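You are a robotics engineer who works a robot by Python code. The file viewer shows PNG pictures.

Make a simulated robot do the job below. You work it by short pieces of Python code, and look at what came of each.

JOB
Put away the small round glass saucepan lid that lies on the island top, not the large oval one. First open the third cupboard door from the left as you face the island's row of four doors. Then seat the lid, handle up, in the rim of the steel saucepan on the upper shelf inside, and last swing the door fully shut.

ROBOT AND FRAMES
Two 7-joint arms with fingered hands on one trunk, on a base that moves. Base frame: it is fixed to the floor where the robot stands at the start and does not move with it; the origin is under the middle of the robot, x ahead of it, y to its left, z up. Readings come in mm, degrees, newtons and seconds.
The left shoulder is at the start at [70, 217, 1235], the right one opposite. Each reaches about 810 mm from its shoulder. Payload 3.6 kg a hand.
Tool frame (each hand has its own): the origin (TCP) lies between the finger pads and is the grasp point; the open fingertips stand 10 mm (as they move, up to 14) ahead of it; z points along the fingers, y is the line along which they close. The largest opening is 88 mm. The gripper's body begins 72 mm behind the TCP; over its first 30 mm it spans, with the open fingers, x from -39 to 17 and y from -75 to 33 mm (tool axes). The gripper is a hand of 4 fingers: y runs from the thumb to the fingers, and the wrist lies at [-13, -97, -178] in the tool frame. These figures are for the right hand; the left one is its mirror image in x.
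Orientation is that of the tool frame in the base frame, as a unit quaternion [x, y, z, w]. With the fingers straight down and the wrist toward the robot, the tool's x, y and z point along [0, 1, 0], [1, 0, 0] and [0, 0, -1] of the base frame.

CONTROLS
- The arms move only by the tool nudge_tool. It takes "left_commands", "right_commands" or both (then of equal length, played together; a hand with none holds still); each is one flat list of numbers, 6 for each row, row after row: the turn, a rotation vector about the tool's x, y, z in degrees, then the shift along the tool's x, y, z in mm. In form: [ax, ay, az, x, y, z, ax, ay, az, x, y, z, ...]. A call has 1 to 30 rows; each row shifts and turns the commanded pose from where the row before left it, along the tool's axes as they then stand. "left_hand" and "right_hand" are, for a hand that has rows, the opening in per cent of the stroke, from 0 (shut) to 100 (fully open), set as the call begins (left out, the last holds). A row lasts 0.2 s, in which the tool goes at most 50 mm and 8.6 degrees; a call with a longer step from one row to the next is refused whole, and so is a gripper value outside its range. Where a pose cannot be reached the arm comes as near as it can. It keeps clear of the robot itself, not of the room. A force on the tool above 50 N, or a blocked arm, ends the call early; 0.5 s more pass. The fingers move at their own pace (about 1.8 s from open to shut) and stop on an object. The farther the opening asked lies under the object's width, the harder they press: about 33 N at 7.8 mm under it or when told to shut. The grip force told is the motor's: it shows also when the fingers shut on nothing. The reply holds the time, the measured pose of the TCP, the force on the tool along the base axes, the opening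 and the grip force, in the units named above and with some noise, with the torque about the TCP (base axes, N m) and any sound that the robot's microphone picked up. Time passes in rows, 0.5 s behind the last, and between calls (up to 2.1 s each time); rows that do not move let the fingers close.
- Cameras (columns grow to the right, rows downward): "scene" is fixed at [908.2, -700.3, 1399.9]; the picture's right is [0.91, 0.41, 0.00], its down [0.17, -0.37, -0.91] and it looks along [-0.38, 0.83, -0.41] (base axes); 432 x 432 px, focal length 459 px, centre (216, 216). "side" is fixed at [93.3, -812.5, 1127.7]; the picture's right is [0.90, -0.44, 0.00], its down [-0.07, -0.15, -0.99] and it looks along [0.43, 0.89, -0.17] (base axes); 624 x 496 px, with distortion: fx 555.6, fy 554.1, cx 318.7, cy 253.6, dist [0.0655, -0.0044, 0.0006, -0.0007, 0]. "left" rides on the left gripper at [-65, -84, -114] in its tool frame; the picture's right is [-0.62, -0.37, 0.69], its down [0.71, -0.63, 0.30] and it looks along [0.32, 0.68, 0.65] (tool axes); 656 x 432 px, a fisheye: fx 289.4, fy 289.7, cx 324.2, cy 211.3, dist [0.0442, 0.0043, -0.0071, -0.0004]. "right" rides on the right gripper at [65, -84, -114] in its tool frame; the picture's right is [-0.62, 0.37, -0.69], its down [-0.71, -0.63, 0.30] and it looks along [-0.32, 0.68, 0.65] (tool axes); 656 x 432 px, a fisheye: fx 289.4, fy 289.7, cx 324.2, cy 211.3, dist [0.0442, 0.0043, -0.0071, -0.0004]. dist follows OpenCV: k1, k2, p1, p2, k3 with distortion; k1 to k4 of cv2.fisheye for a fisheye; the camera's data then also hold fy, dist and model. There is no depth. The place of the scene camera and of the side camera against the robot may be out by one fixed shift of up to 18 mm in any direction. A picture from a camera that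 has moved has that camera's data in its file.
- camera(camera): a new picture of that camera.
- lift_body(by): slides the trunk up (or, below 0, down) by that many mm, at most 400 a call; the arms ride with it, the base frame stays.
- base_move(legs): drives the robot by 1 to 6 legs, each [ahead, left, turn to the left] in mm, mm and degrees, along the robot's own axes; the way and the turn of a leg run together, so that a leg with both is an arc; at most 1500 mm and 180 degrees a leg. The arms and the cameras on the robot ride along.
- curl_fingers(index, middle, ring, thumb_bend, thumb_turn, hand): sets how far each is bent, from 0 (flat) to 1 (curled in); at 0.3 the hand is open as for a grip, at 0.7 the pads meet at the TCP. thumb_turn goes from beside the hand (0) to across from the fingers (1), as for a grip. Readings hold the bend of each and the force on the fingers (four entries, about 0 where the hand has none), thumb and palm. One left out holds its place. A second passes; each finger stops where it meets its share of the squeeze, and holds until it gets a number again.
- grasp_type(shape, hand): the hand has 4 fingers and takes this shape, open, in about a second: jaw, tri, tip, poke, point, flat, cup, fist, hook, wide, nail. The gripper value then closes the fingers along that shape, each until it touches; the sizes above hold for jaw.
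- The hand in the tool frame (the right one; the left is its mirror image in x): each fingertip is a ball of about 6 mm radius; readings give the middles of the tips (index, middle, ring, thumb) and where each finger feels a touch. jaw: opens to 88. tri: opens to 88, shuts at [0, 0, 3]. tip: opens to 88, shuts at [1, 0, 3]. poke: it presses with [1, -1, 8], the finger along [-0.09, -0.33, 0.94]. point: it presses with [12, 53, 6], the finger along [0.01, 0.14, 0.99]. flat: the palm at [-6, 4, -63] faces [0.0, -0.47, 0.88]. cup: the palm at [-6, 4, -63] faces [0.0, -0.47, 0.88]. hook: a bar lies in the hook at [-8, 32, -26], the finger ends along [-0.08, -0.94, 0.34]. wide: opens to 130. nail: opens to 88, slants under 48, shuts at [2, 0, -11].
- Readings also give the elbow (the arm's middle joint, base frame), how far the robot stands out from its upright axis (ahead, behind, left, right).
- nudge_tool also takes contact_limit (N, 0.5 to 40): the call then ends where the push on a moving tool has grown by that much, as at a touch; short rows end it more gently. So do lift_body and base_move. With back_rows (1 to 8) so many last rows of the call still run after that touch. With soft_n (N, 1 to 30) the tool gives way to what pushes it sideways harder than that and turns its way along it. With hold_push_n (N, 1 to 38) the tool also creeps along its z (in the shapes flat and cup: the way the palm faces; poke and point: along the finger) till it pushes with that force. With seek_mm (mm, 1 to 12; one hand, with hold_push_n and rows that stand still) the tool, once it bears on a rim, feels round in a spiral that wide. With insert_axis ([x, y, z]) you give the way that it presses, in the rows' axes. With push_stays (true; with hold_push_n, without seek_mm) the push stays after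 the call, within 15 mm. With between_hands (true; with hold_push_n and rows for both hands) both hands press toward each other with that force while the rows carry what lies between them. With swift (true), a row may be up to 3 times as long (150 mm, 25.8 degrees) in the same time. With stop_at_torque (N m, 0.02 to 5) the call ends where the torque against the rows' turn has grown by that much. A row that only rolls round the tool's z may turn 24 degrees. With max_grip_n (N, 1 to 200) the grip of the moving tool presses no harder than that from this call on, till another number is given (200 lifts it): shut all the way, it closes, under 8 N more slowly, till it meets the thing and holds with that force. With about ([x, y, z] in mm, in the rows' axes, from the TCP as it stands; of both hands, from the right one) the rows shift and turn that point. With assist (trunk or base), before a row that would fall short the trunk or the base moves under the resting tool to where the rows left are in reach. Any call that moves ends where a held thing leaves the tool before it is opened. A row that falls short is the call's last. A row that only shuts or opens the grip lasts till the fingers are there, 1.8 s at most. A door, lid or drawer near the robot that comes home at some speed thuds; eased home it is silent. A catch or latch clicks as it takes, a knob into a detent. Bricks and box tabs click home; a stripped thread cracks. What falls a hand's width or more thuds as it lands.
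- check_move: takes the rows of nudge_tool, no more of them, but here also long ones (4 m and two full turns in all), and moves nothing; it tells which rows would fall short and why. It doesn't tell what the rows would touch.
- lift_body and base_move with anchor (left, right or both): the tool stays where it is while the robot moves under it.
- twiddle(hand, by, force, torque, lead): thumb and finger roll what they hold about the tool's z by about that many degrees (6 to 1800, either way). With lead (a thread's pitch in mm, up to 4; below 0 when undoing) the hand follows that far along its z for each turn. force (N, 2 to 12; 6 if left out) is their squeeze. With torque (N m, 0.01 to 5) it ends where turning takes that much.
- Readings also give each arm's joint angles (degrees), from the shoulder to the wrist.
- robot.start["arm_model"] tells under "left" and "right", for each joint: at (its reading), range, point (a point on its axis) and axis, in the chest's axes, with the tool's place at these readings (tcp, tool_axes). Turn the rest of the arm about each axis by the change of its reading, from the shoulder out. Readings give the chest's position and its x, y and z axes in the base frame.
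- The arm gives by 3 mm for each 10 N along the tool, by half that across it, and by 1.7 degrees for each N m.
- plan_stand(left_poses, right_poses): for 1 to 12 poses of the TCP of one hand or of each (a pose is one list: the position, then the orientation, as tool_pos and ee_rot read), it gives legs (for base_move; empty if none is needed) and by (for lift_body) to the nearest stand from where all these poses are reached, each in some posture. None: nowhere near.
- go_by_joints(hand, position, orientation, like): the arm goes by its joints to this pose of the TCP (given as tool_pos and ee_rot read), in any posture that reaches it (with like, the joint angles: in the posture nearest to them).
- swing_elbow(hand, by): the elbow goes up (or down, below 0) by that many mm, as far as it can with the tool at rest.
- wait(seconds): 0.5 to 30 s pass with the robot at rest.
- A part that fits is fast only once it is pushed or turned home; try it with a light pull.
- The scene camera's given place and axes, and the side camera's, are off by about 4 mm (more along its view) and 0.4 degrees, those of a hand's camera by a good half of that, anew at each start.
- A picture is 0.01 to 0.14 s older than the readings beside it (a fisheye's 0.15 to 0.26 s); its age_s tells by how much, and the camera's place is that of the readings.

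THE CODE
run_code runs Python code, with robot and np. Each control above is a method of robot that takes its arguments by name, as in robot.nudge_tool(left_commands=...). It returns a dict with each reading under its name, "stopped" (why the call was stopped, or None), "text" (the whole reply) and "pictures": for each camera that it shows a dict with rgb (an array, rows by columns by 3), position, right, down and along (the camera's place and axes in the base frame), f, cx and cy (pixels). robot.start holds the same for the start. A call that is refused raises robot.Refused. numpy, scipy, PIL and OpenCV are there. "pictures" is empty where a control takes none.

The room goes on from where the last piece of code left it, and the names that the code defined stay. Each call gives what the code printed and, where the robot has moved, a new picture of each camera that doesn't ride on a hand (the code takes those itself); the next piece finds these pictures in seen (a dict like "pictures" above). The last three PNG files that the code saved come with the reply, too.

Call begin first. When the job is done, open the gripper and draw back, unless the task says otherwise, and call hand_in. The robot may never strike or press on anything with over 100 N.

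Request:
begin()

```text
The code runs in /workdir/runs/start0.
clock: 0.0
left_tool_pos: [428.8, 375.6, 1271.0]
left_ee_rot: [0.707, 0.707, 0.0, 0.001]
left_wrist_force: [0.0, 0.4, -0.5]
left_moment: [-0.01, -0.03, 0.02]
left_gripper_width: 87.5
left_grip_force: 0.0
left_shape: jaw
left_bend: [0.3, 0.3, 0.3, 0.3, 0.97]
left_finger forces: [0.1, 0.0, 0.0, 0.0, 0.0, 0.0]
left_fingertips: [[-5.4, 48.9, 1.1], [8.7, 50.6, 2.9], [22.4, 49.4, -0.4], [-0.6, -50.6, 1.2]]
left_joint angles: [12.4, 90.9, 26.5, 114.0, 91.5, -91.4, 24.4]
left_elbow: [91.7, 492.5, 1257.9]
right_tool_pos: [472.0, -33.2, 1262.6]
right_ee_rot: [0.707, 0.707, 0.0, 0.001]
right_wrist_force: [-1.3, 0.6, 0.1]
right_moment: [-0.05, -0.01, 0.02]
right_gripper_width: 87.9
right_grip_force: 0.2
right_shape: jaw
right_bend: [0.3, 0.3, 0.3, 0.3, 0.97]
right_finger forces: [0.0, 0.0, 0.1, 0.1, 0.0, 0.0]
right_fingertips: [[4.1, 49.7, 2.4], [-8.6, 48.7, 2.8], [-23.5, 50.1, 0.1], [0.2, -49.5, 0.1]]
right_joint angles: [98.8, 28.7, -63.2, 107.0, -110.9, 107.9, -110.9]
right_elbow: [319.7, -326.3, 1286.1]
trunk travel left (down, up): [-725.0, 215.0]
robot x, y, heading: [-0.8, -1.0, -0.0]
stands out: [536.0, 319.0, 557.0, 397.0]
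chest position: [1.1, 0.5, 1234.9]
chest axes: [[1.0, 0.0, -0.0001], [0.0, 1.0, 0.0], [0.0001, 0.0, 1.0]]
at 0 s; pictures: scene, side
```

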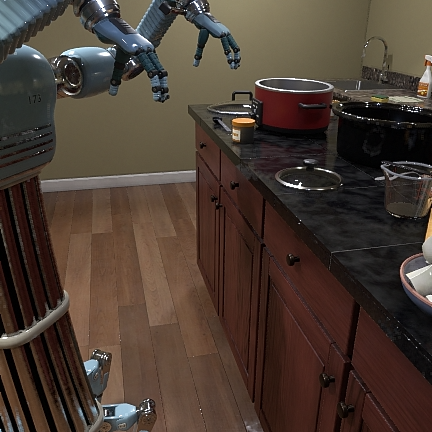

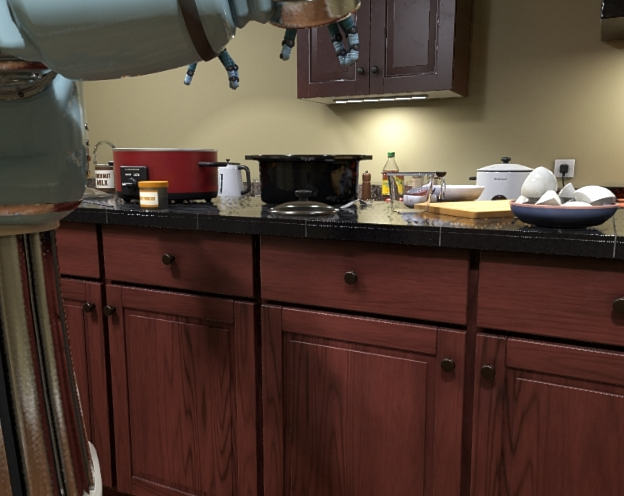

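```python
import numpy as np, cv2
from PIL import Image
print(robot.start.keys())
print(robot.start['arm_model'])
P={}
for c in ['scene','side','left','right']:
    r=robot.camera(camera=c)
    p=r['pictures'][c]; P[c]=p
    print(c,{k:(v if k!='rgb' else v.shape) for k,v in p.items()})
def save(p,name,s=2,crop=None):
    im=p['rgb'] if isinstance(p,dict) else p
    if crop: im=im[crop[1]:crop[3],crop[0]:crop[2]]
    Image.fromarray(im).resize((int(im.shape[1]*s),int(im.shape[0]*s)),Image.LANCZOS).save(name)
save(P['left'],'l.png',1.5); save(P['right'],'r.png',1.5); save(P['scene'],'s.png',2.5)
```

```text
dict_keys(['stopped', 'text', 'clock', 'left_tool_pos', 'left_ee_rot', 'left_wrist_force', 'left_moment', 'left_gripper_width', 'left_grip_force', 'left_shape', 'left_bend', 'left_finger forces', 'left_fingertips', 'left_joint angles', 'left_elbow', 'right_tool_pos', 'right_ee_rot', 'right_wrist_force', 'right_moment', 'right_gripper_width', 'right_grip_force', 'right_shape', 'right_bend', 'right_finger forces', 'right_fingertips', 'right_joint angles', 'right_elbow', 'trunk travel left (down, up)', 'robot x, y, heading', 'stands out', 'chest position', 'chest axes', 'pictures', 'arm_model'])
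{'left': {'at': [12.44, 90.86, 26.45, 114.0, 91.49, -91.4, 24.37], 'range': [[-66.0, 170.0], [-23.0, 147.0], [-147.0, 147.0], [2.0, 144.0], [-164.0, 164.0], [-115.0, 115.0], [-172.0, 172.0]], 'point': [[69.9, 149.1, 0.0], [69.9, 217.2, 0.0], [69.6, 300.3, 1.2], [91.7, 494.1, 22.4], [174.4, 478.0, 88.9], [330.8, 387.4, 213.4], [363.9, 387.4, 169.5]], 'axis': [[0.0, -1.0, 0.0], [0.9765, 0.0, 0.2154], [0.0032, -0.9999, -0.0147], [0.6279, 0.0134, -0.7782], [-0.7123, 0.4128, -0.5676], [-0.3299, -0.9108, -0.2484], [-0.6019, 0.0002, 0.7986]], 'slides': [False, False, False, False, False, False, False], 'tcp': [427.7, 374.8, 35.6], 'tool_axes': [[0.0003, 1.0, 0.0001], [1.0, -0.0003, 0.0001], [0.0001, 0.0001, -1.0]]}, 'right': {'at': [98.76, 28.67, -63.19, 107.0, -110.92, 107.88, -110.88], 'range': [[-66.0, 170.0], [-23.0, 147.0], [-147.0, 147.0], [2.0, 144.0], [-164.0, 164.0], [-115.0, 115.0], [-172.0, 172.0]], 'point': [[69.9, -149.2, 0.0], [69.9, -217.2, 0.0], [142.0, -257.1, 11.1], [320.6, -327.4, 51.9], [356.7, -242.2, 106.5], [375.4, -47.1, 205.2], [408.5, -47.0, 161.2]], 'axis': [[0.0, -1.0, 0.0], [0.1523, 0.0, -0.9883], [0.8672, -0.4798, 0.1336], [-0.3498, -0.3957, 0.8491], [0.0855, 0.8891, 0.4496], [-0.7465, 0.356, -0.5621], [0.6017, 0.0006, -0.7987]], 'slides': [False, False, False, False, False, False, False], 'tcp': [472.3, -34.3, 27.3], 'tool_axes': [[-0.0006, 1.0, 0.0003], [1.0, 0.0006, -0.0001], [-0.0001, 0.0003, -1.0]]}}
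scene {'position': array([ 908.2, -700.3, 1399.9]), 'right': array([0.9116, 0.4112, 0.    ]), 'down': array([ 0.1687, -0.3739, -0.912 ]), 'along': array([-0.375 ,  0.8313, -0.4102]), 'f': 459.2, 'cx': 216.0, 'cy': 216.0, 'age_s': 0.049, 'rgb': (432, 432, 3)}
side {'position': array([  93.3, -812.5, 1127.7]), 'right': array([ 0.8992, -0.4376,  0.    ]), 'down': array([-0.0739, -0.1519, -0.9856]), 'along': array([ 0.4313,  0.8863, -0.1689]), 'f': 555.6, 'cx': 318.7, 'cy': 253.6, 'fy': 554.1, 'dist': array([ 0.0655, -0.0044,  0.0006, -0.0007,  0.    ]), 'model': 'radial', 'age_s': 0.029, 'rgb': (496, 624, 3)}
left {'position': array([ 345.2,  310.8, 1382.5]), 'right': array([-0.3682, -0.6202, -0.6926]), 'down': array([-0.6292,  0.7147, -0.3055]), 'along': array([ 0.6844,  0.3233, -0.6534]), 'f': 289.4, 'cx': 324.2, 'cy': 211.3, 'fy': 289.7, 'dist': array([ 0.0442,  0.0043, -0.0071, -0.0004]), 'model': 'fisheye', 'age_s': 0.182, 'rgb': (432, 656, 3)}
right {'position': array([ 388.7,   29.9, 1375.9]), 'right': array([ 0.37  , -0.62  ,  0.6918]), 'down': array([-0.6299, -0.7149, -0.3038]), 'along': array([ 0.6829, -0.3234, -0.655 ]), 'f': 289.4, 'cx': 324.2, 'cy': 211.3, 'fy': 289.7, 'dist': array([ 0.0442,  0.0043, -0.0071, -0.0004]), 'model': 'fisheye', 'age_s': 0.222, 'rgb': (432, 656, 3)}
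at 0 s; pictures: l.png, r.png, s.png
```

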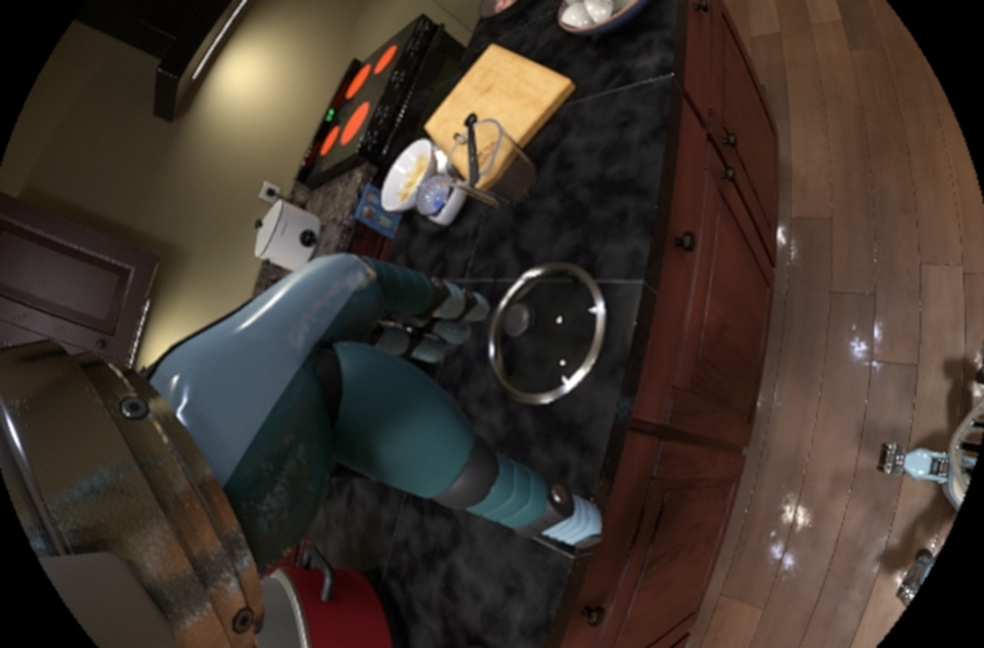

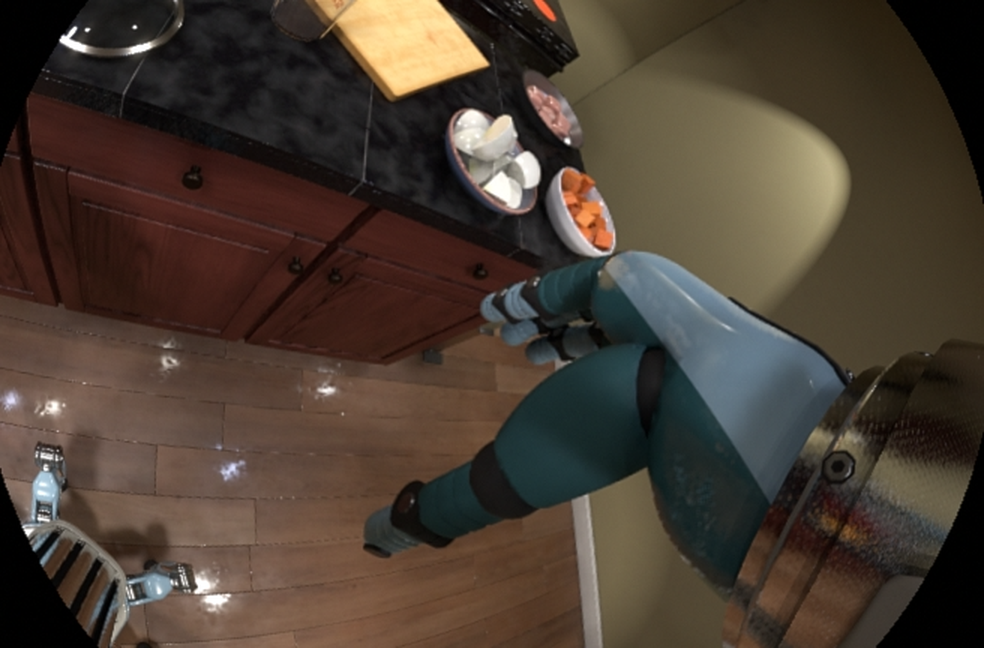

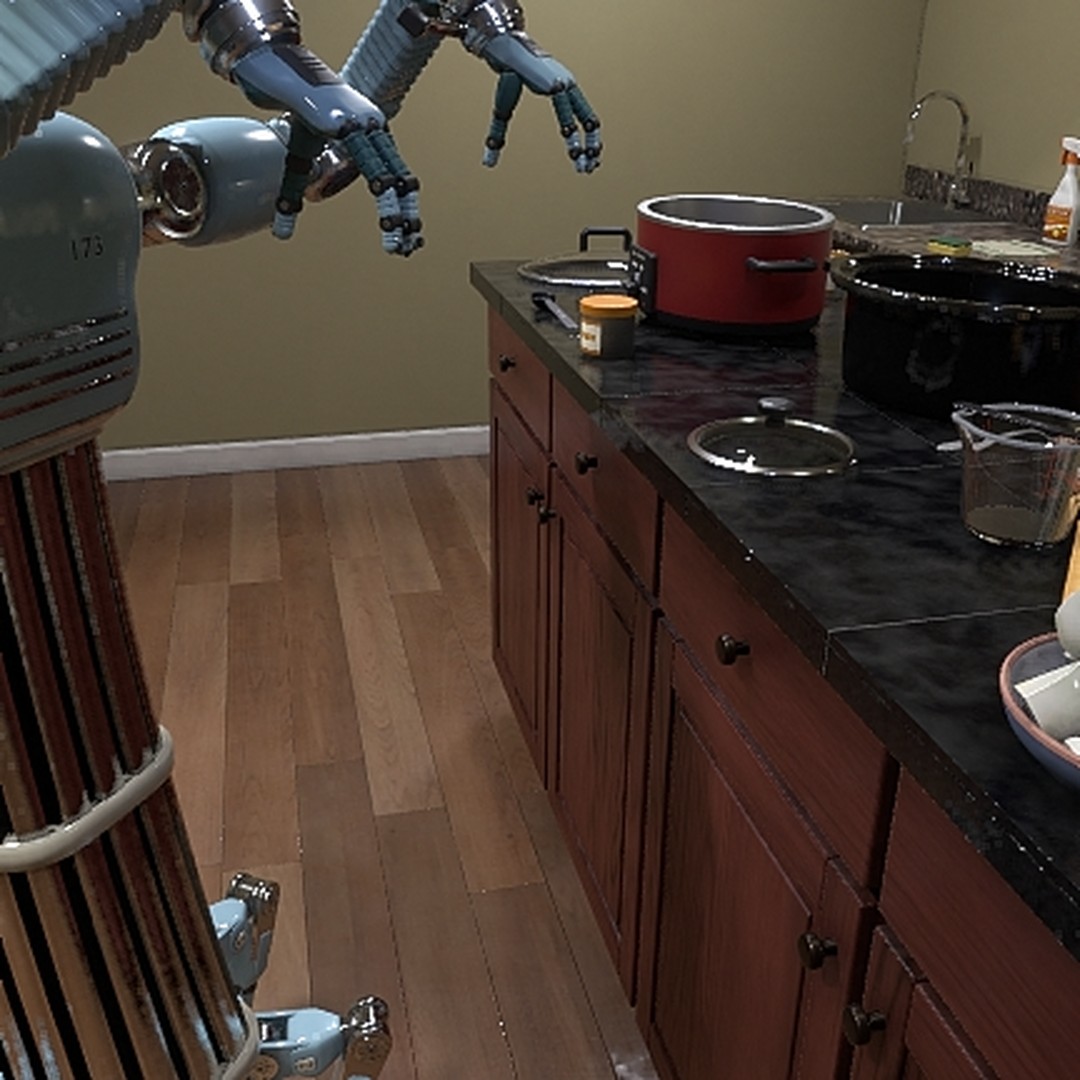

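```python
from scipy.spatial.transform import Rotation as Rot
def KD(p):
    return np.array([[p['f'],0,p['cx']],[0,p.get('fy',p['f']),p['cy']],[0,0,1.]])
def ray(p,u,v):
    K=KD(p); pt=np.array([[[u,v]]],float)
    m=p.get('model')
    if m=='fisheye':
        x=(u-p['cx'])/p['f']; y=(v-p['cy'])/p['fy']; td=np.hypot(x,y); k=p['dist']; t=td
        for _ in range(30):
            f=t*(1+k[0]*t**2+k[1]*t**4+k[2]*t**6+k[3]*t**8)-td
            df=1+3*k[0]*t**2+5*k[1]*t**4+7*k[2]*t**6+9*k[3]*t**8
            t-=f/df
        c=np.array([np.sin(t)*x/max(td,1e-9),np.sin(t)*y/max(td,1e-9),np.cos(t)])
    elif m=='radial':
        q=cv2.undistortPoints(pt,K,np.array(p['dist']))[0,0]; c=np.array([q[0],q[1],1])
    else: c=np.array([(u-p['cx'])/p['f'],(v-p['cy'])/p['f'],1])
    d=c[0]*p['right']+c[1]*p['down']+c[2]*p['along']
    return np.array(p['position'],float),d/np.linalg.norm(d)
def proj(p,X):
    X=np.atleast_2d(np.array(X,float))-p['position']
    c=np.stack([X@p['right'],X@p['down'],X@p['along']],1)
    m=p.get('model')
    if m=='fisheye':
        r=np.hypot(c[:,0],c[:,1]); t=np.arctan2(r,c[:,2]); k=p['dist']
        td=t*(1+k[0]*t**2+k[1]*t**4+k[2]*t**6+k[3]*t**8)
        o=np.stack([p['f']*td*c[:,0]/np.maximum(r,1e-9)+p['cx'],p['fy']*td*c[:,1]/np.maximum(r,1e-9)+p['cy']],1)
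    elif m=='radial':
        o=cv2.projectPoints(c.reshape(-1,1,3),np.zeros(3),np.zeros(3),KD(p),np.array(p['dist']))[0].reshape(-1,2)
    else: o=np.stack([p['f']*c[:,0]/c[:,2]+p['cx'],p['f']*c[:,1]/c[:,2]+p['cy']],1)
    return o
def tri(obs):
    A=np.zeros((3,3));b=np.zeros(3);R=[]
    for p,u,v in obs:
        o,d=ray(p,u,v);M=np.eye(3)-np.outer(d,d);A+=M;b+=M@o;R.append((o,d))
    X=np.linalg.solve(A,b)
    return X.round(1),[round(float(np.linalg.norm(np.cross(X-o,d))),1) for o,d in R]
def onplane(p,u,v,n,c):
    o,d=ray(p,u,v); n=np.array(n,float); t=(c-n@o)/(n@d); return (o+t*d).round(1)
S,D,L,R=P['scene'],P['side'],P['left'],P['right']
print('knob3',tri([(S,815/2.5,950/2.5),(D,448,365),(L,729/1.5,174/1.5),(R,295/1.5,266/1.5)]))
print('knob4',tri([(S,861/2.5,1024/2.5),(D,488,371),(L,730/1.5,141/1.5),(R,334/1.5,276/1.5)]))
print('drawer3',tri([(S,729/2.5,649/2.5),(D,351,277),(L,682/1.5,241/1.5),(R,191/1.5,179/1.5)]))
print('drawer2',tri([(S,583/2.5,462/2.5),(D,168,259),(L,592/1.5,615/1.5)]))
print('knob2',tri([(S,544/2.5,514/2.5),(D,109,311)]))
print('knob1',tri([(S,533/2.5,496/2.5),(D,89,307)]))
print('lidknob',tri([(S,776/2.5,404/2.5),(D,303,192),(L,516/1.5,319/1.5)]))
save(D,'d.png',2)
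```

```text
knob3 (array([819.3,  69.6, 696. ]), [6.8, 5.8, 6.1, 5.3])
knob4 (array([868.6,   7.7, 695.2]), [7.4, 7.7, 6.4, 5.9])
drawer3 (array([684.4, 244.1, 863.1]), [6.9, 5.2, 9.2, 6.6])
drawer2 (array([369.5, 646.9, 866.6]), [6.2, 3.0, 7.5])
knob2 (array([232.2, 812.4, 701.6]), [2.1, 2.1])
knob1 (array([185.9, 871.6, 703.6]), [3.2, 3.2])
lidknob (array([ 661.6,  446.3, 1043.1]), [4.0, 3.1, 1.7])
at 0 s; pictures: d.png
```

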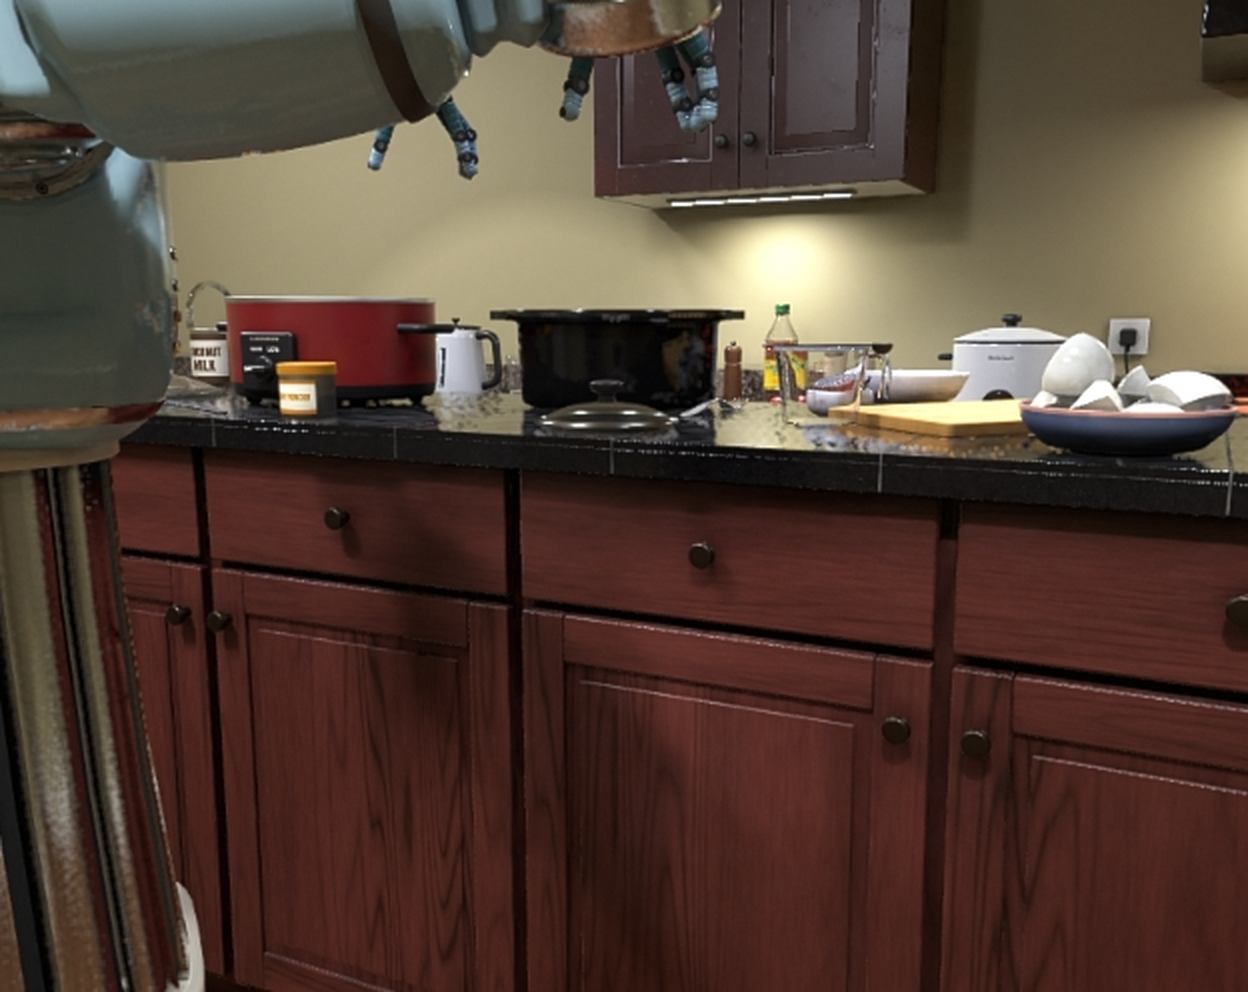

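```python
TH=np.radians(38.3)
def setI(th):
    global TH,RI,U,W
    TH=th; RI=Rot.from_euler('z',TH).as_matrix(); U=RI[:,0]; W=RI[:,1]
setI(TH)
def toI(X): return (np.array(X,float)@RI).round(1)
def fromI(X): return np.array(X,float)@RI.T
for n,X in dict(k3=[819.3,69.6,696],k4=[868.6,7.7,695],d3=[684.4,244.1,863],d2=[369.5,646.9,866],k2=[232.2,812.4,701],k1=[185.9,871.6,703],lid=[661.6,446.3,1043]).items(): print(n,toI(X))
print('door3 TL',toI(tri([(S,660/2.5,620/2.5),(D,524/2,610/2)])[0]))
print('door3 TR',toI(tri([(S,868/2.5,905/2.5),(D,932/2,663/2)])[0]))
for n,(u,v) in dict(TL=(524,610),TR=(932,663),drTL=(523,472),drBR=(932,650),d2TR=(508,605),d4TL=(953,668)).items():
    print(n,toI(onplane(D,u/2,v/2,U,712)))
# floor points
for n,(p,u,v) in dict(wallL1=(S,105/2.5,480/2.5),wallL2=(S,488/2.5,452/2.5),wallR1=(R,575/1.5,520/1.5),wallR2=(R,585/1.5,640/1.5),foot1=(R,50/1.5,450/1.5),foot2=(R,190/1.5,578/1.5)).items():
    print(n,toI(onplane(p,u,v,[0,0,1],0)),onplane(p,u,v,[0,0,1],0))
print('door3 bottom', toI(onplane(R,247/1.5,338/1.5,U,712)),toI(onplane(R,62/1.5,306/1.5,U,712)),toI(onplane(R,372/1.5,362/1.5,U,712)))
print(robot.start['text'])
```

```text
k3 [ 686.1 -453.2  696. ]
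k4 [ 686.4 -532.3  695. ]
d3 [ 688.4 -232.6  863. ]
d2 [690.9 278.7 866. ]
k2 [685.7 493.6 701. ]
k1 [686.1 568.8 703. ]
lid [ 795.8  -59.8 1043. ]
door3 TL [700.5   2.1 769.6]
door3 TR [ 699.  -489.9  772.1]
TL [712.   11.4 769.4]
TR [ 712.  -485.4  770.7]
drTL [712.    9.5 942.3]
drBR [ 712.  -484.8  784.6]
d2TR [712.   34.5 773.1]
d4TL [ 712.  -506.6  768.4]
wallL1 [-267.8 2739.     0. ] [-1907.7  1983.5     0. ]
wallL2 [1038.1 2698.1    0. ] [-857.6 2760.8    0. ]
wallR1 [  -10.6 -2151.4     0. ] [ 1325.1 -1694.9    -0. ]
wallR2 [ -681.2 -2136.1     0. ] [  789.3 -2098.6     0. ]
foot1 [356.6  29.5   0. ] [261.6 244.2   0. ]
foot2 [  27.5 -364.9    0. ] [ 247.7 -269.3    0. ]
door3 bottom [ 712.  -504.1  139.6] [712.   27.5 130.8] [ 712.  -964.    77.1]
clock: 0.0
left_tool_pos: [428.8, 375.6, 1271.0]
left_ee_rot: [0.707, 0.707, 0.0, 0.001]
left_wrist_force: [0.0, 0.4, -0.5]
left_moment: [-0.01, -0.03, 0.02]
left_gripper_width: 87.5
left_grip_force: 0.0
left_shape: jaw
left_bend: [0.3, 0.3, 0.3, 0.3, 0.97]
left_finger forces: [0.1, 0.0, 0.0, 0.0, 0.0, 0.0]
left_fingertips: [[-5.4, 48.9, 1.1], [8.7, 50.6, 2.9], [22.4, 49.4, -0.4], [-0.6, -50.6, 1.2]]
left_joint angles: [12.4, 90.9, 26.5, 114.0, 91.5, -91.4, 24.4]
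left_elbow: [91.7, 492.5, 1257.9]
right_tool_pos: [472.0, -33.2, 1262.6]
right_ee_rot: [0.707, 0.707, 0.0, 0.001]
right_wrist_force: [-1.3, 0.6, 0.1]
right_moment: [-0.05, -0.01, 0.02]
right_gripper_width: 87.9
right_grip_force: 0.2
right_shape: jaw
right_bend: [0.3, 0.3, 0.3, 0.3, 0.97]
right_finger forces: [0.0, 0.0, 0.1, 0.1, 0.0, 0.0]
right_fingertips: [[4.1, 49.7, 2.4], [-8.6, 48.7, 2.8], [-23.5, 50.1, 0.1], [0.2, -49.5, 0.1]]
right_joint angles: [98.8, 28.7, -63.2, 107.0, -110.9, 107.9, -110.9]
right_elbow: [319.7, -326.3, 1286.1]
trunk travel left (down, up): [-725.0, 215.0]
robot x, y, heading: [-0.8, -1.0, -0.0]
stands out: [536.0, 319.0, 557.0, 397.0]
chest position: [1.1, 0.5, 1234.9]
chest axes: [[1.0, 0.0, -0.0001], [0.0, 1.0, 0.0], [0.0001, 0.0, 1.0]]
at 0 s; pictures: none, as the robot has not moved
```

```python
ST={}
def upd(r):
    global ST
    ST=r; return r
def pose(h,r=None):
    r=r or ST
    return np.array(r[h+'_tool_pos'],float),Rot.from_quat(r[h+'_ee_rot']).as_matrix()
def brief(r,h=None):
    for hh in ([h] if h else ['left','right']):
        p,Rm=pose(hh,r); Ri=RI.T@Rm
        print(hh,'posI',toI(p),'x',Ri[:,0].round(2),'y',Ri[:,1].round(2),'z',Ri[:,2].round(2),'F_I',toI(r[hh+'_wrist_force']),'M',r[hh+'_moment'],'w',r[hh+'_gripper_width'],'gf',r[hh+'_grip_force'])
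        print('   q',r[hh+'_joint angles'],'elbowI',toI(r[hh+'_elbow']))
    b=r['robot x, y, heading']
    print('baseI',toI([b[0],b[1],0]),'hd',round(b[2]-np.degrees(TH),1),'chestI',toI(r['chest position']),'stopped:',r['stopped'],'t',r['clock'],'out',r['stands out'])
    for l in r['text'].split('\n'):
        if 'sound' in l.lower() or 'short' in l.lower() or 'heard' in l.lower(): print('  !!',l)
def cam(c):
    r=robot.camera(camera=c); return r['pictures'][c]
r=upd(robot.base_move(legs=[[0,0,38.3]])); brief(r)
L1=cam('left');R1=cam('right'); save(L1,'l.png',1.5); save(R1,'r.png',1.5)
```

```text
left posI [ 428.8  374.3 1270.2] x [0. 1. 0.] y [ 1. -0.  0.] z [ 0.  0. -1.] F_I [0.4 0.2 0.5] M [-0.05, -0.02, 0.01] w 87.8 gf 0.0
   q [12.4, 91.0, 26.4, 114.0, 91.6, -91.3, 24.4] elbowI [  94.2  494.8 1258. ]
right posI [ 471.1  -35.3 1261.5] x [0. 1. 0.] y [ 1. -0.  0.] z [ 0.  0. -1.] F_I [-0.3 -0.3 -1.3] M [0.0, 0.02, 0.0] w 87.9 gf 0.0
   q [98.8, 28.7, -63.2, 107.0, -110.9, 107.9, -110.9] elbowI [ 319.7 -329.  1288.7]
baseI [-3.7 -1.6  0. ] hd -0.1 chestI [ 1.3000e+00 -4.0000e-01  1.2349e+03] stopped: None t 5.4 out [537.0, 319.0, 556.0, 397.0]
at 5 s; pictures: scene, side, l.png, r.png
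```

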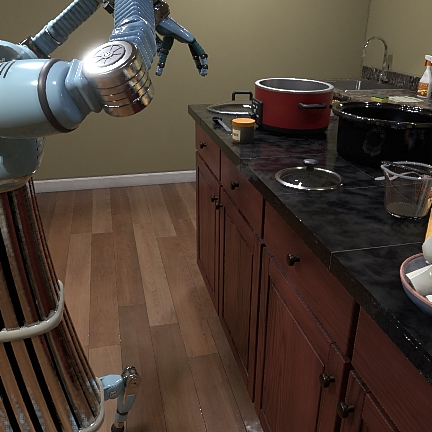

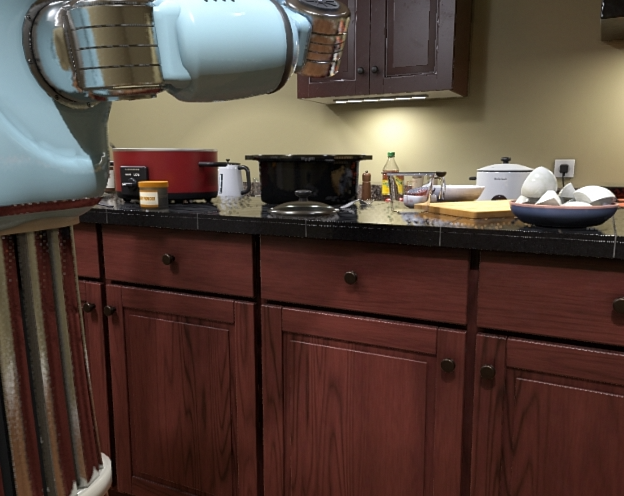

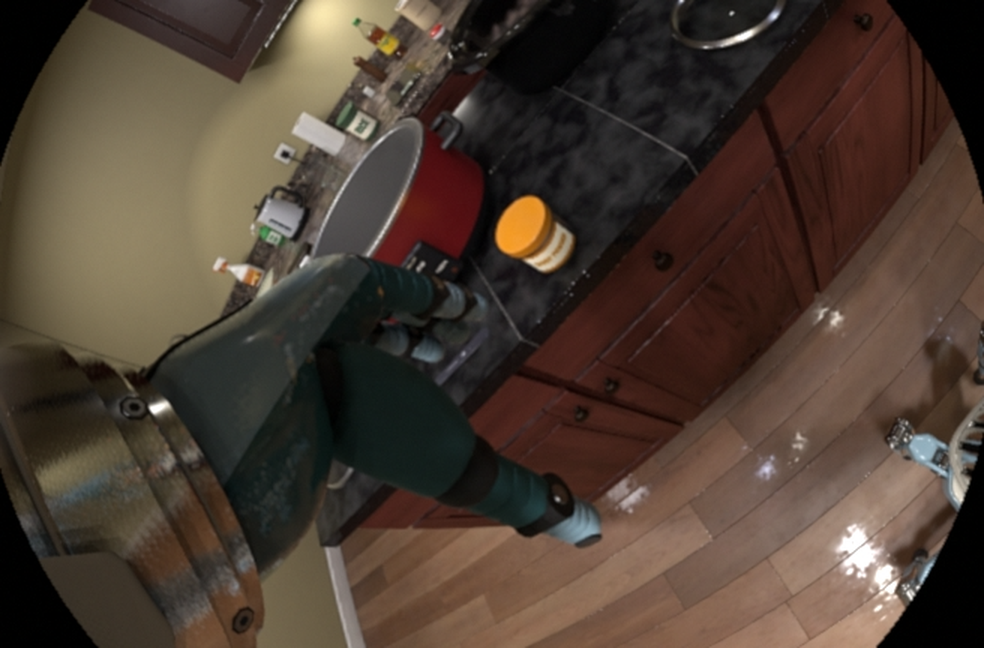

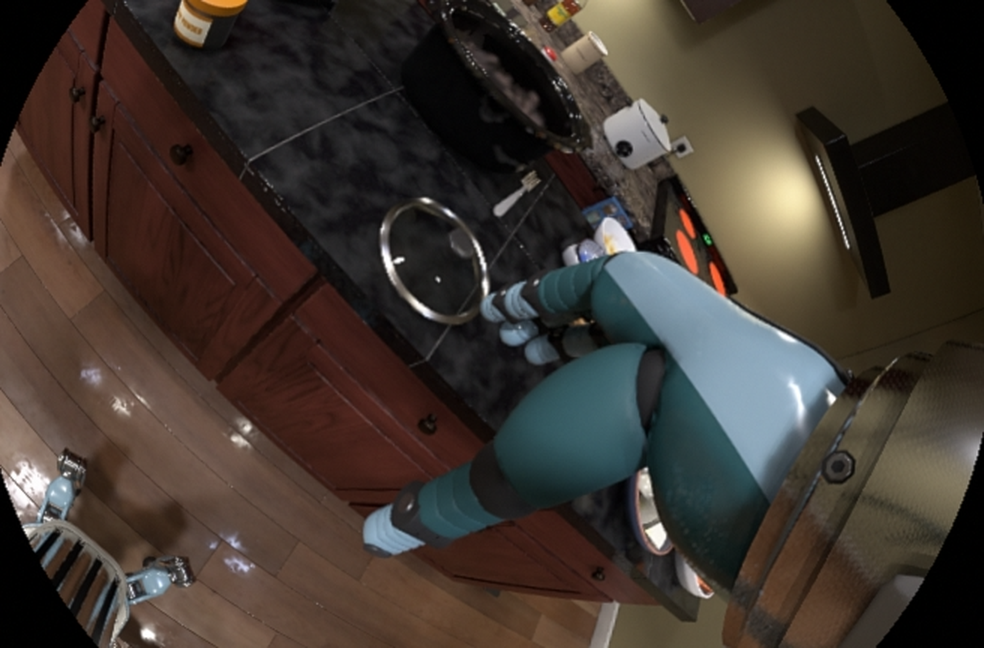

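```python
from scipy.optimize import least_squares
AM=robot.start['arm_model']
def fk(h,q):
    m=AM[h]; Rm=np.eye(3); t=np.zeros(3); pts=[];axs=[]
    for i in range(7):
        p=np.array(m['point'][i]); a=np.array(m['axis'][i]); a=a/np.linalg.norm(a)
        pts.append(Rm@p+t); axs.append(Rm@a)
        Ri=Rot.from_rotvec(a*np.radians(q[i]-m['at'][i])).as_matrix()
        t=Rm@(p-Ri@p)+t; Rm=Rm@Ri
    return Rm@np.array(m['tcp'])+t, Rm@np.array(m['tool_axes']).T, np.array(pts),np.array(axs)
def chest(r=None):
    r=r or ST; return np.array(r['chest position']),np.array(r['chest axes']).T
def rows_to(h,pI,RIm=None,step=30,astep=6,start=None):
    p0,R0=start if start is not None else pose(h)
    p1=fromI(pI) if pI is not None else p0; R1=RI@RIm if RIm is not None else R0
    rv=Rot.from_matrix(R0.T@R1).as_rotvec()
    n=int(max(1,np.ceil(np.linalg.norm(p1-p0)/step),np.ceil(np.degrees(np.linalg.norm(rv))/astep)))
    rows=[];Rc=R0
    for i in range(n):
        rows+=list(np.degrees(rv/n))+list(Rc.T@(p1-p0)/n)
        Rc=Rc@Rot.from_rotvec(rv/n).as_matrix()
    return [float(x) for x in rows]
def mv(h,pI=None,RIm=None,step=30,astep=6,grip=None,quiet=False,**kw):
    rows=rows_to(h,pI,RIm,step,astep)
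    while rows:
        a={h+'_commands':rows[:180]}; rows=rows[180:]
        if grip is not None: a[h+'_hand']=grip
        r=upd(robot.nudge_tool(**a,**kw))
        if r['stopped']: break
    if not quiet: brief(r,h)
    return r
def chk(h,pI=None,RIm=None,step=40,astep=8):
    rows=rows_to(h,pI,RIm,step,astep)
    r=robot.check_move(**{h+'_commands':rows[:180]}); print(r['text']); return r
def poseI(h):
    p,Rm=pose(h); return p@RI, RI.T@Rm
def Rz(a): return Rot.from_euler('z',a,degrees=True).as_matrix()
def Ry(a): return Rot.from_euler('y',a,degrees=True).as_matrix()
def Rx(a): return Rot.from_euler('x',a,degrees=True).as_matrix()
DOWN=np.array([[0,1,0],[1,0,0],[0,0,-1.]]).T
c,Cm=chest()
for h in ['left','right']:
    p,Rm,pts,axs=fk(h,ST[h+'_joint angles']); print(h,toI(Cm@p+c),toI((Cm@pts.T).T+c))
chk('right',[330,-450,1260],Rz(-90)@DOWN)
```

```text
left [ 429.7  373.3 1270.4] [[  71.4  148.6 1234.9]
 [  71.5  216.7 1234.9]
 [  71.3  299.8 1236.3]
 [  93.7  493.5 1258. ]
 [ 176.5  477.2 1324.3]
 [ 333.   386.1 1448.3]
 [ 366.   386.  1404.3]]
right [ 473.5  -35.7 1262.3] [[  70.9 -149.7 1234.9]
 [  70.8 -217.7 1234.9]
 [ 142.8 -257.7 1246. ]
 [ 321.2 -328.4 1286.9]
 [ 357.5 -243.3 1341.5]
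 [ 376.5  -48.3 1440.2]
 [ 409.6  -48.3 1396.2]]
right hand would fall short: row 9, 10, 11, 12 (row 9: joint 1, 6 at its end (1 is at the shoulder); short by 26.0 mm and 5.0 degrees; another posture of the arm reaches the last pose; with assist the robot looks for a place from which the rows are in reach)
right fingertips at the last pose, as now bent (base frame): [[574.0, -183.0, 1259.0], [563.0, -192.0, 1258.0], [552.0, -201.0, 1261.0], [508.0, -108.0, 1260.0]]
at 5 s; pictures: scene, side
```

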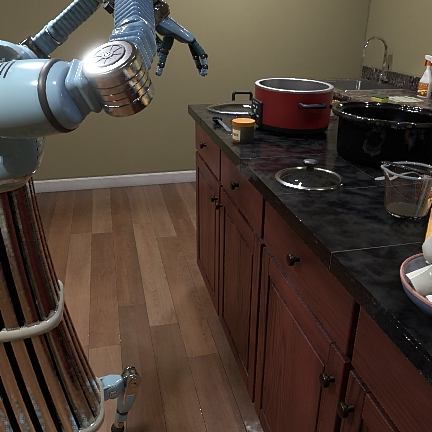

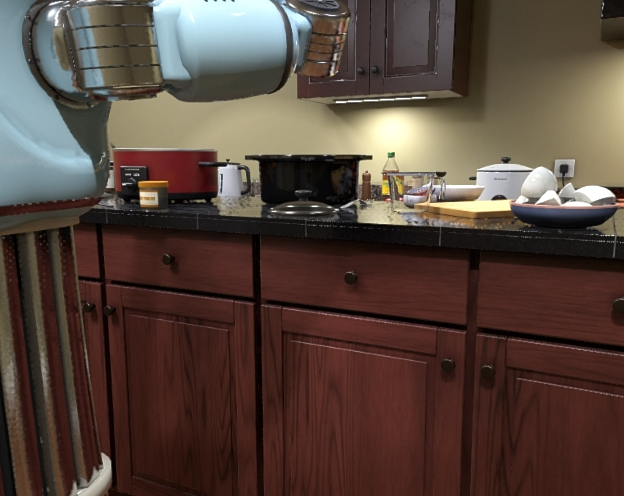

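```python
r=upd(robot.base_move(legs=[[0,0,-100]])); brief(r)
L2=cam('left');R2=cam('right'); save(L2,'l.png',1.5); save(R2,'r.png',1.5)
```

```text
left posI [ 298.3 -483.8 1271.5] x [ 0.99 -0.16  0.  ] y [-0.16 -0.99 -0.  ] z [ 0.  0. -1.] F_I [0.4 0.  1.1] M [-0.01, -0.01, 0.02] w 87.8 gf 0.0
   q [12.4, 91.0, 26.4, 114.0, 91.6, -91.3, 24.4] elbowI [ 469.9 -172.5 1257.3]
right posI [-112.5 -461.  1262.3] x [ 0.99 -0.16  0.  ] y [-0.16 -0.99  0.  ] z [ 0.  0. -1.] F_I [ 0.2  0.3 -1.1] M [0.0, 0.02, 0.01] w 87.9 gf 0.0
   q [98.8, 28.6, -63.2, 107.0, -110.9, 107.9, -110.9] elbowI [-373.3 -263.4 1289. ]
baseI [-0.3 -1.   0. ] hd -99.6 chestI [ 1.1000e+00 -7.0000e-01  1.2349e+03] stopped: None t 17.4 out [537.0, 324.0, 556.0, 397.0]
at 17 s; pictures: scene, side, l.png, r.png
```

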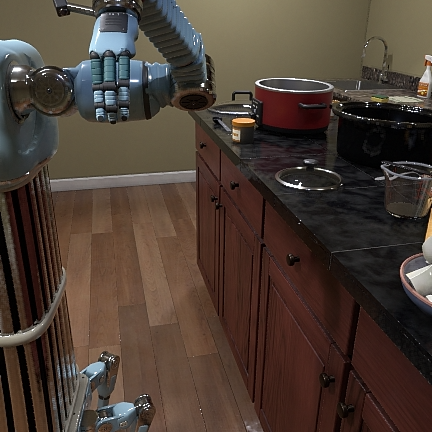

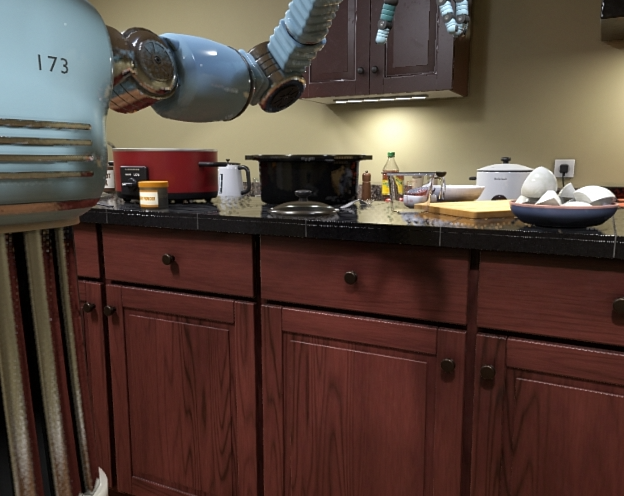

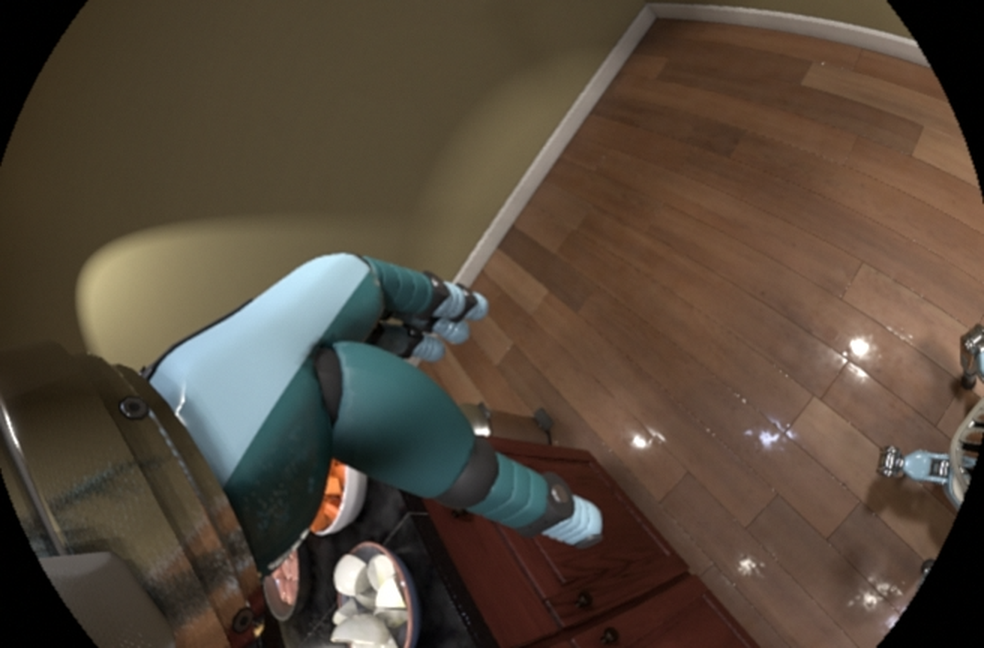

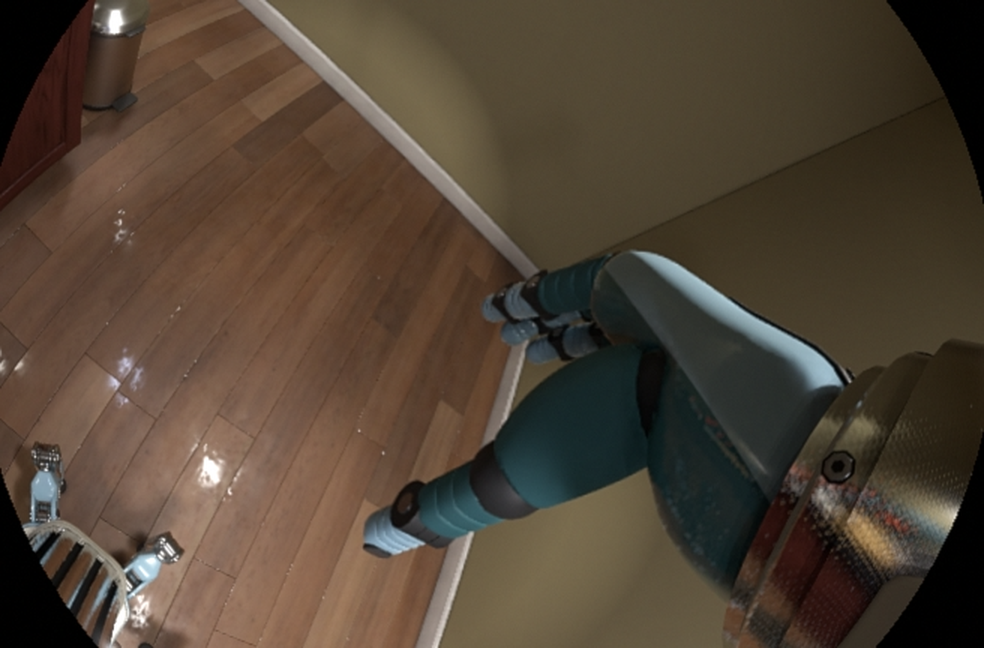

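```python
def baseI(r=None):
    r=r or ST; b=r['robot x, y, heading']; c=np.array(r['chest position'])@RI
    return np.array([c[0],c[1],b[2]-np.degrees(TH)])
def goto_base(u,w,hd,**kw):
    # translate first (keeping heading), then turn
    b=baseI(); d=Rz(-b[2])@np.array([u-b[0],w-b[1],0]); legs=[]
    if np.linalg.norm(d)>3: legs.append([float(d[0]),float(d[1]),0])
    if abs(hd-b[2])>0.7: legs.append([0,0,float(hd-b[2])])
    if not legs: return ST
    return upd(robot.base_move(legs=legs,**kw))
def ik(h,pI,RIm,stand,q0,wreg=0.02,qref=None):
    # stand=(u,w,hd,z)
    C=Rz(stand[2]); c=np.array([stand[0],stand[1],stand[3]])
    p=C.T@(np.array(pI,float)-c); Rt=C.T@RIm
    rg=np.array(AM[h]['range']); q0=np.clip(q0,rg[:,0]+1.01,rg[:,1]-1.01); qref=np.array(q0 if qref is None else qref)
    def f(q):
        a,b,_,_=fk(h,q)
        return np.r_[a-p,200*Rot.from_matrix(Rt.T@b).as_rotvec(),wreg*(q-qref)]
    s=least_squares(f,q0,bounds=(rg[:,0]+1,rg[:,1]-1),max_nfev=60)
    e=np.linalg.norm(s.fun[:6]); q=s.x
    _,_,pts,_=fk(h,q)
    return q,e,(C@pts.T).T+c,np.min(np.minimum(q-rg[:,0],rg[:,1]-q))
def frame(z,y):
    z=np.array(z,float);z/=np.linalg.norm(z);y=np.array(y,float);y-=z*(y@z);y/=np.linalg.norm(y)
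    return np.array([np.cross(y,z),y,z]).T
HG=np.array([706,10,0.]); KN=np.array([686,-453,696.])
def doorpose(th,R0,K=None):
    K=KN if K is None else K
    return HG+Rz(-th)@(K-HG), Rz(-th)@R0
r=goto_base(-100,-560,0); brief(r)
R0=frame([1,0,0],[0,1,0])
q=np.array([20,20,0,90,0,0,0.])
for th,st in [(0,(0,-640,0,950)),(15,(0,-640,0,950)),(25,(0,-640,0,950)),(25,(-200,-500,0,950)),(45,(-200,-500,0,950)),(45,(-250,-300,0,950)),(70,(-250,-300,0,950)),(95,(-250,-300,0,950)),(95,(-250,-200,0,950))]:
    p,Rm=doorpose(th,R0); q,e,pts,m=ik('left',p,Rm,st,q); print(th,st,q.round(0),round(e,1),round(m),'elbow',pts[3].round(),'wrist',pts[5].round())
```

```text
left posI [ 322.8 -176.2 1270.8] x [-0.01  1.    0.  ] y [1.   0.01 0.  ] z [ 0.  0. -1.] F_I [-0.2 -0.2 -0.3] M [-0.01, -0.01, 0.01] w 87.8 gf 0.0
   q [12.5, 91.0, 26.3, 113.9, 91.6, -91.3, 24.4] elbowI [ -15.4  -61.8 1260.4]
right posI [ 373.9 -585.5 1261.7] x [-0.02  1.    0.  ] y [1.   0.02 0.  ] z [ 0.  0. -1.] F_I [-0.3 -0.3 -0.3] M [-0.01, -0.03, 0.01] w 87.7 gf 0.2
   q [98.8, 28.7, -63.2, 107.1, -110.9, 107.9, -110.8] elbowI [ 228.1 -882.7 1287. ]
baseI [-100.4 -555.9    0. ] hd 0.9 chestI [ -98.9 -558.  1234.5] stopped: None t 36.7 out [536.0, 327.0, 557.0, 397.0]
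0 (0, -640, 0, 950) [ 20. -22.   6.  69.  66.  40.   2.] 0.0 1 elbow [ 187. -524.  718.] wrist [ 508. -550.  683.]
15 (0, -640, 0, 950) [-11. -22.   4. 107.  85.  13. -16.] 0.0 1 elbow [  49. -525.  691.] wrist [ 370. -480.  683.]
25 (0, -640, 0, 950) [-25. -22.  11. 122.  67.  -9.   9.] 0.1 1 elbow [ -15. -521.  704.] wrist [ 290. -414.  683.]
25 (-200, -500, 0, 950) [ 16. -22.   3.  74.  68.  15.  -0.] 0.0 1 elbow [ -32. -385.  710.] wrist [ 290. -414.  683.]
45 (-200, -500, 0, 950) [ -9.  -8.  11. 108.  67. -22.  18.] 0.0 15 elbow [-146. -317.  674.] wrist [ 170. -246.  683.]
45 (-250, -300, 0, 950) [  1. -22.  -8.  89. -15.  -3.  84.] 0.6 1 elbow [-149. -190.  695.] wrist [ 170. -245.  683.]
70 (-250, -300, 0, 950) [ -8.  49. -19. 107.   5.  12. 126.] 0.0 37 elbow [-180.  122.  761.] wrist [112.   4. 683.]
95 (-250, -300, 0, 950) [ 18.  61. -32.  59. -12.  75. 156.] 0.0 16 elbow [-111.  152.  818.] wrist [165. 256. 683.]
95 (-250, -200, 0, 950) [ 10.  62. -31.  80. -10.  56. 153.] 0.0 19 elbow [-131.  256.  815.] wrist [166. 256. 683.]
at 37 s; pictures: scene, side
```

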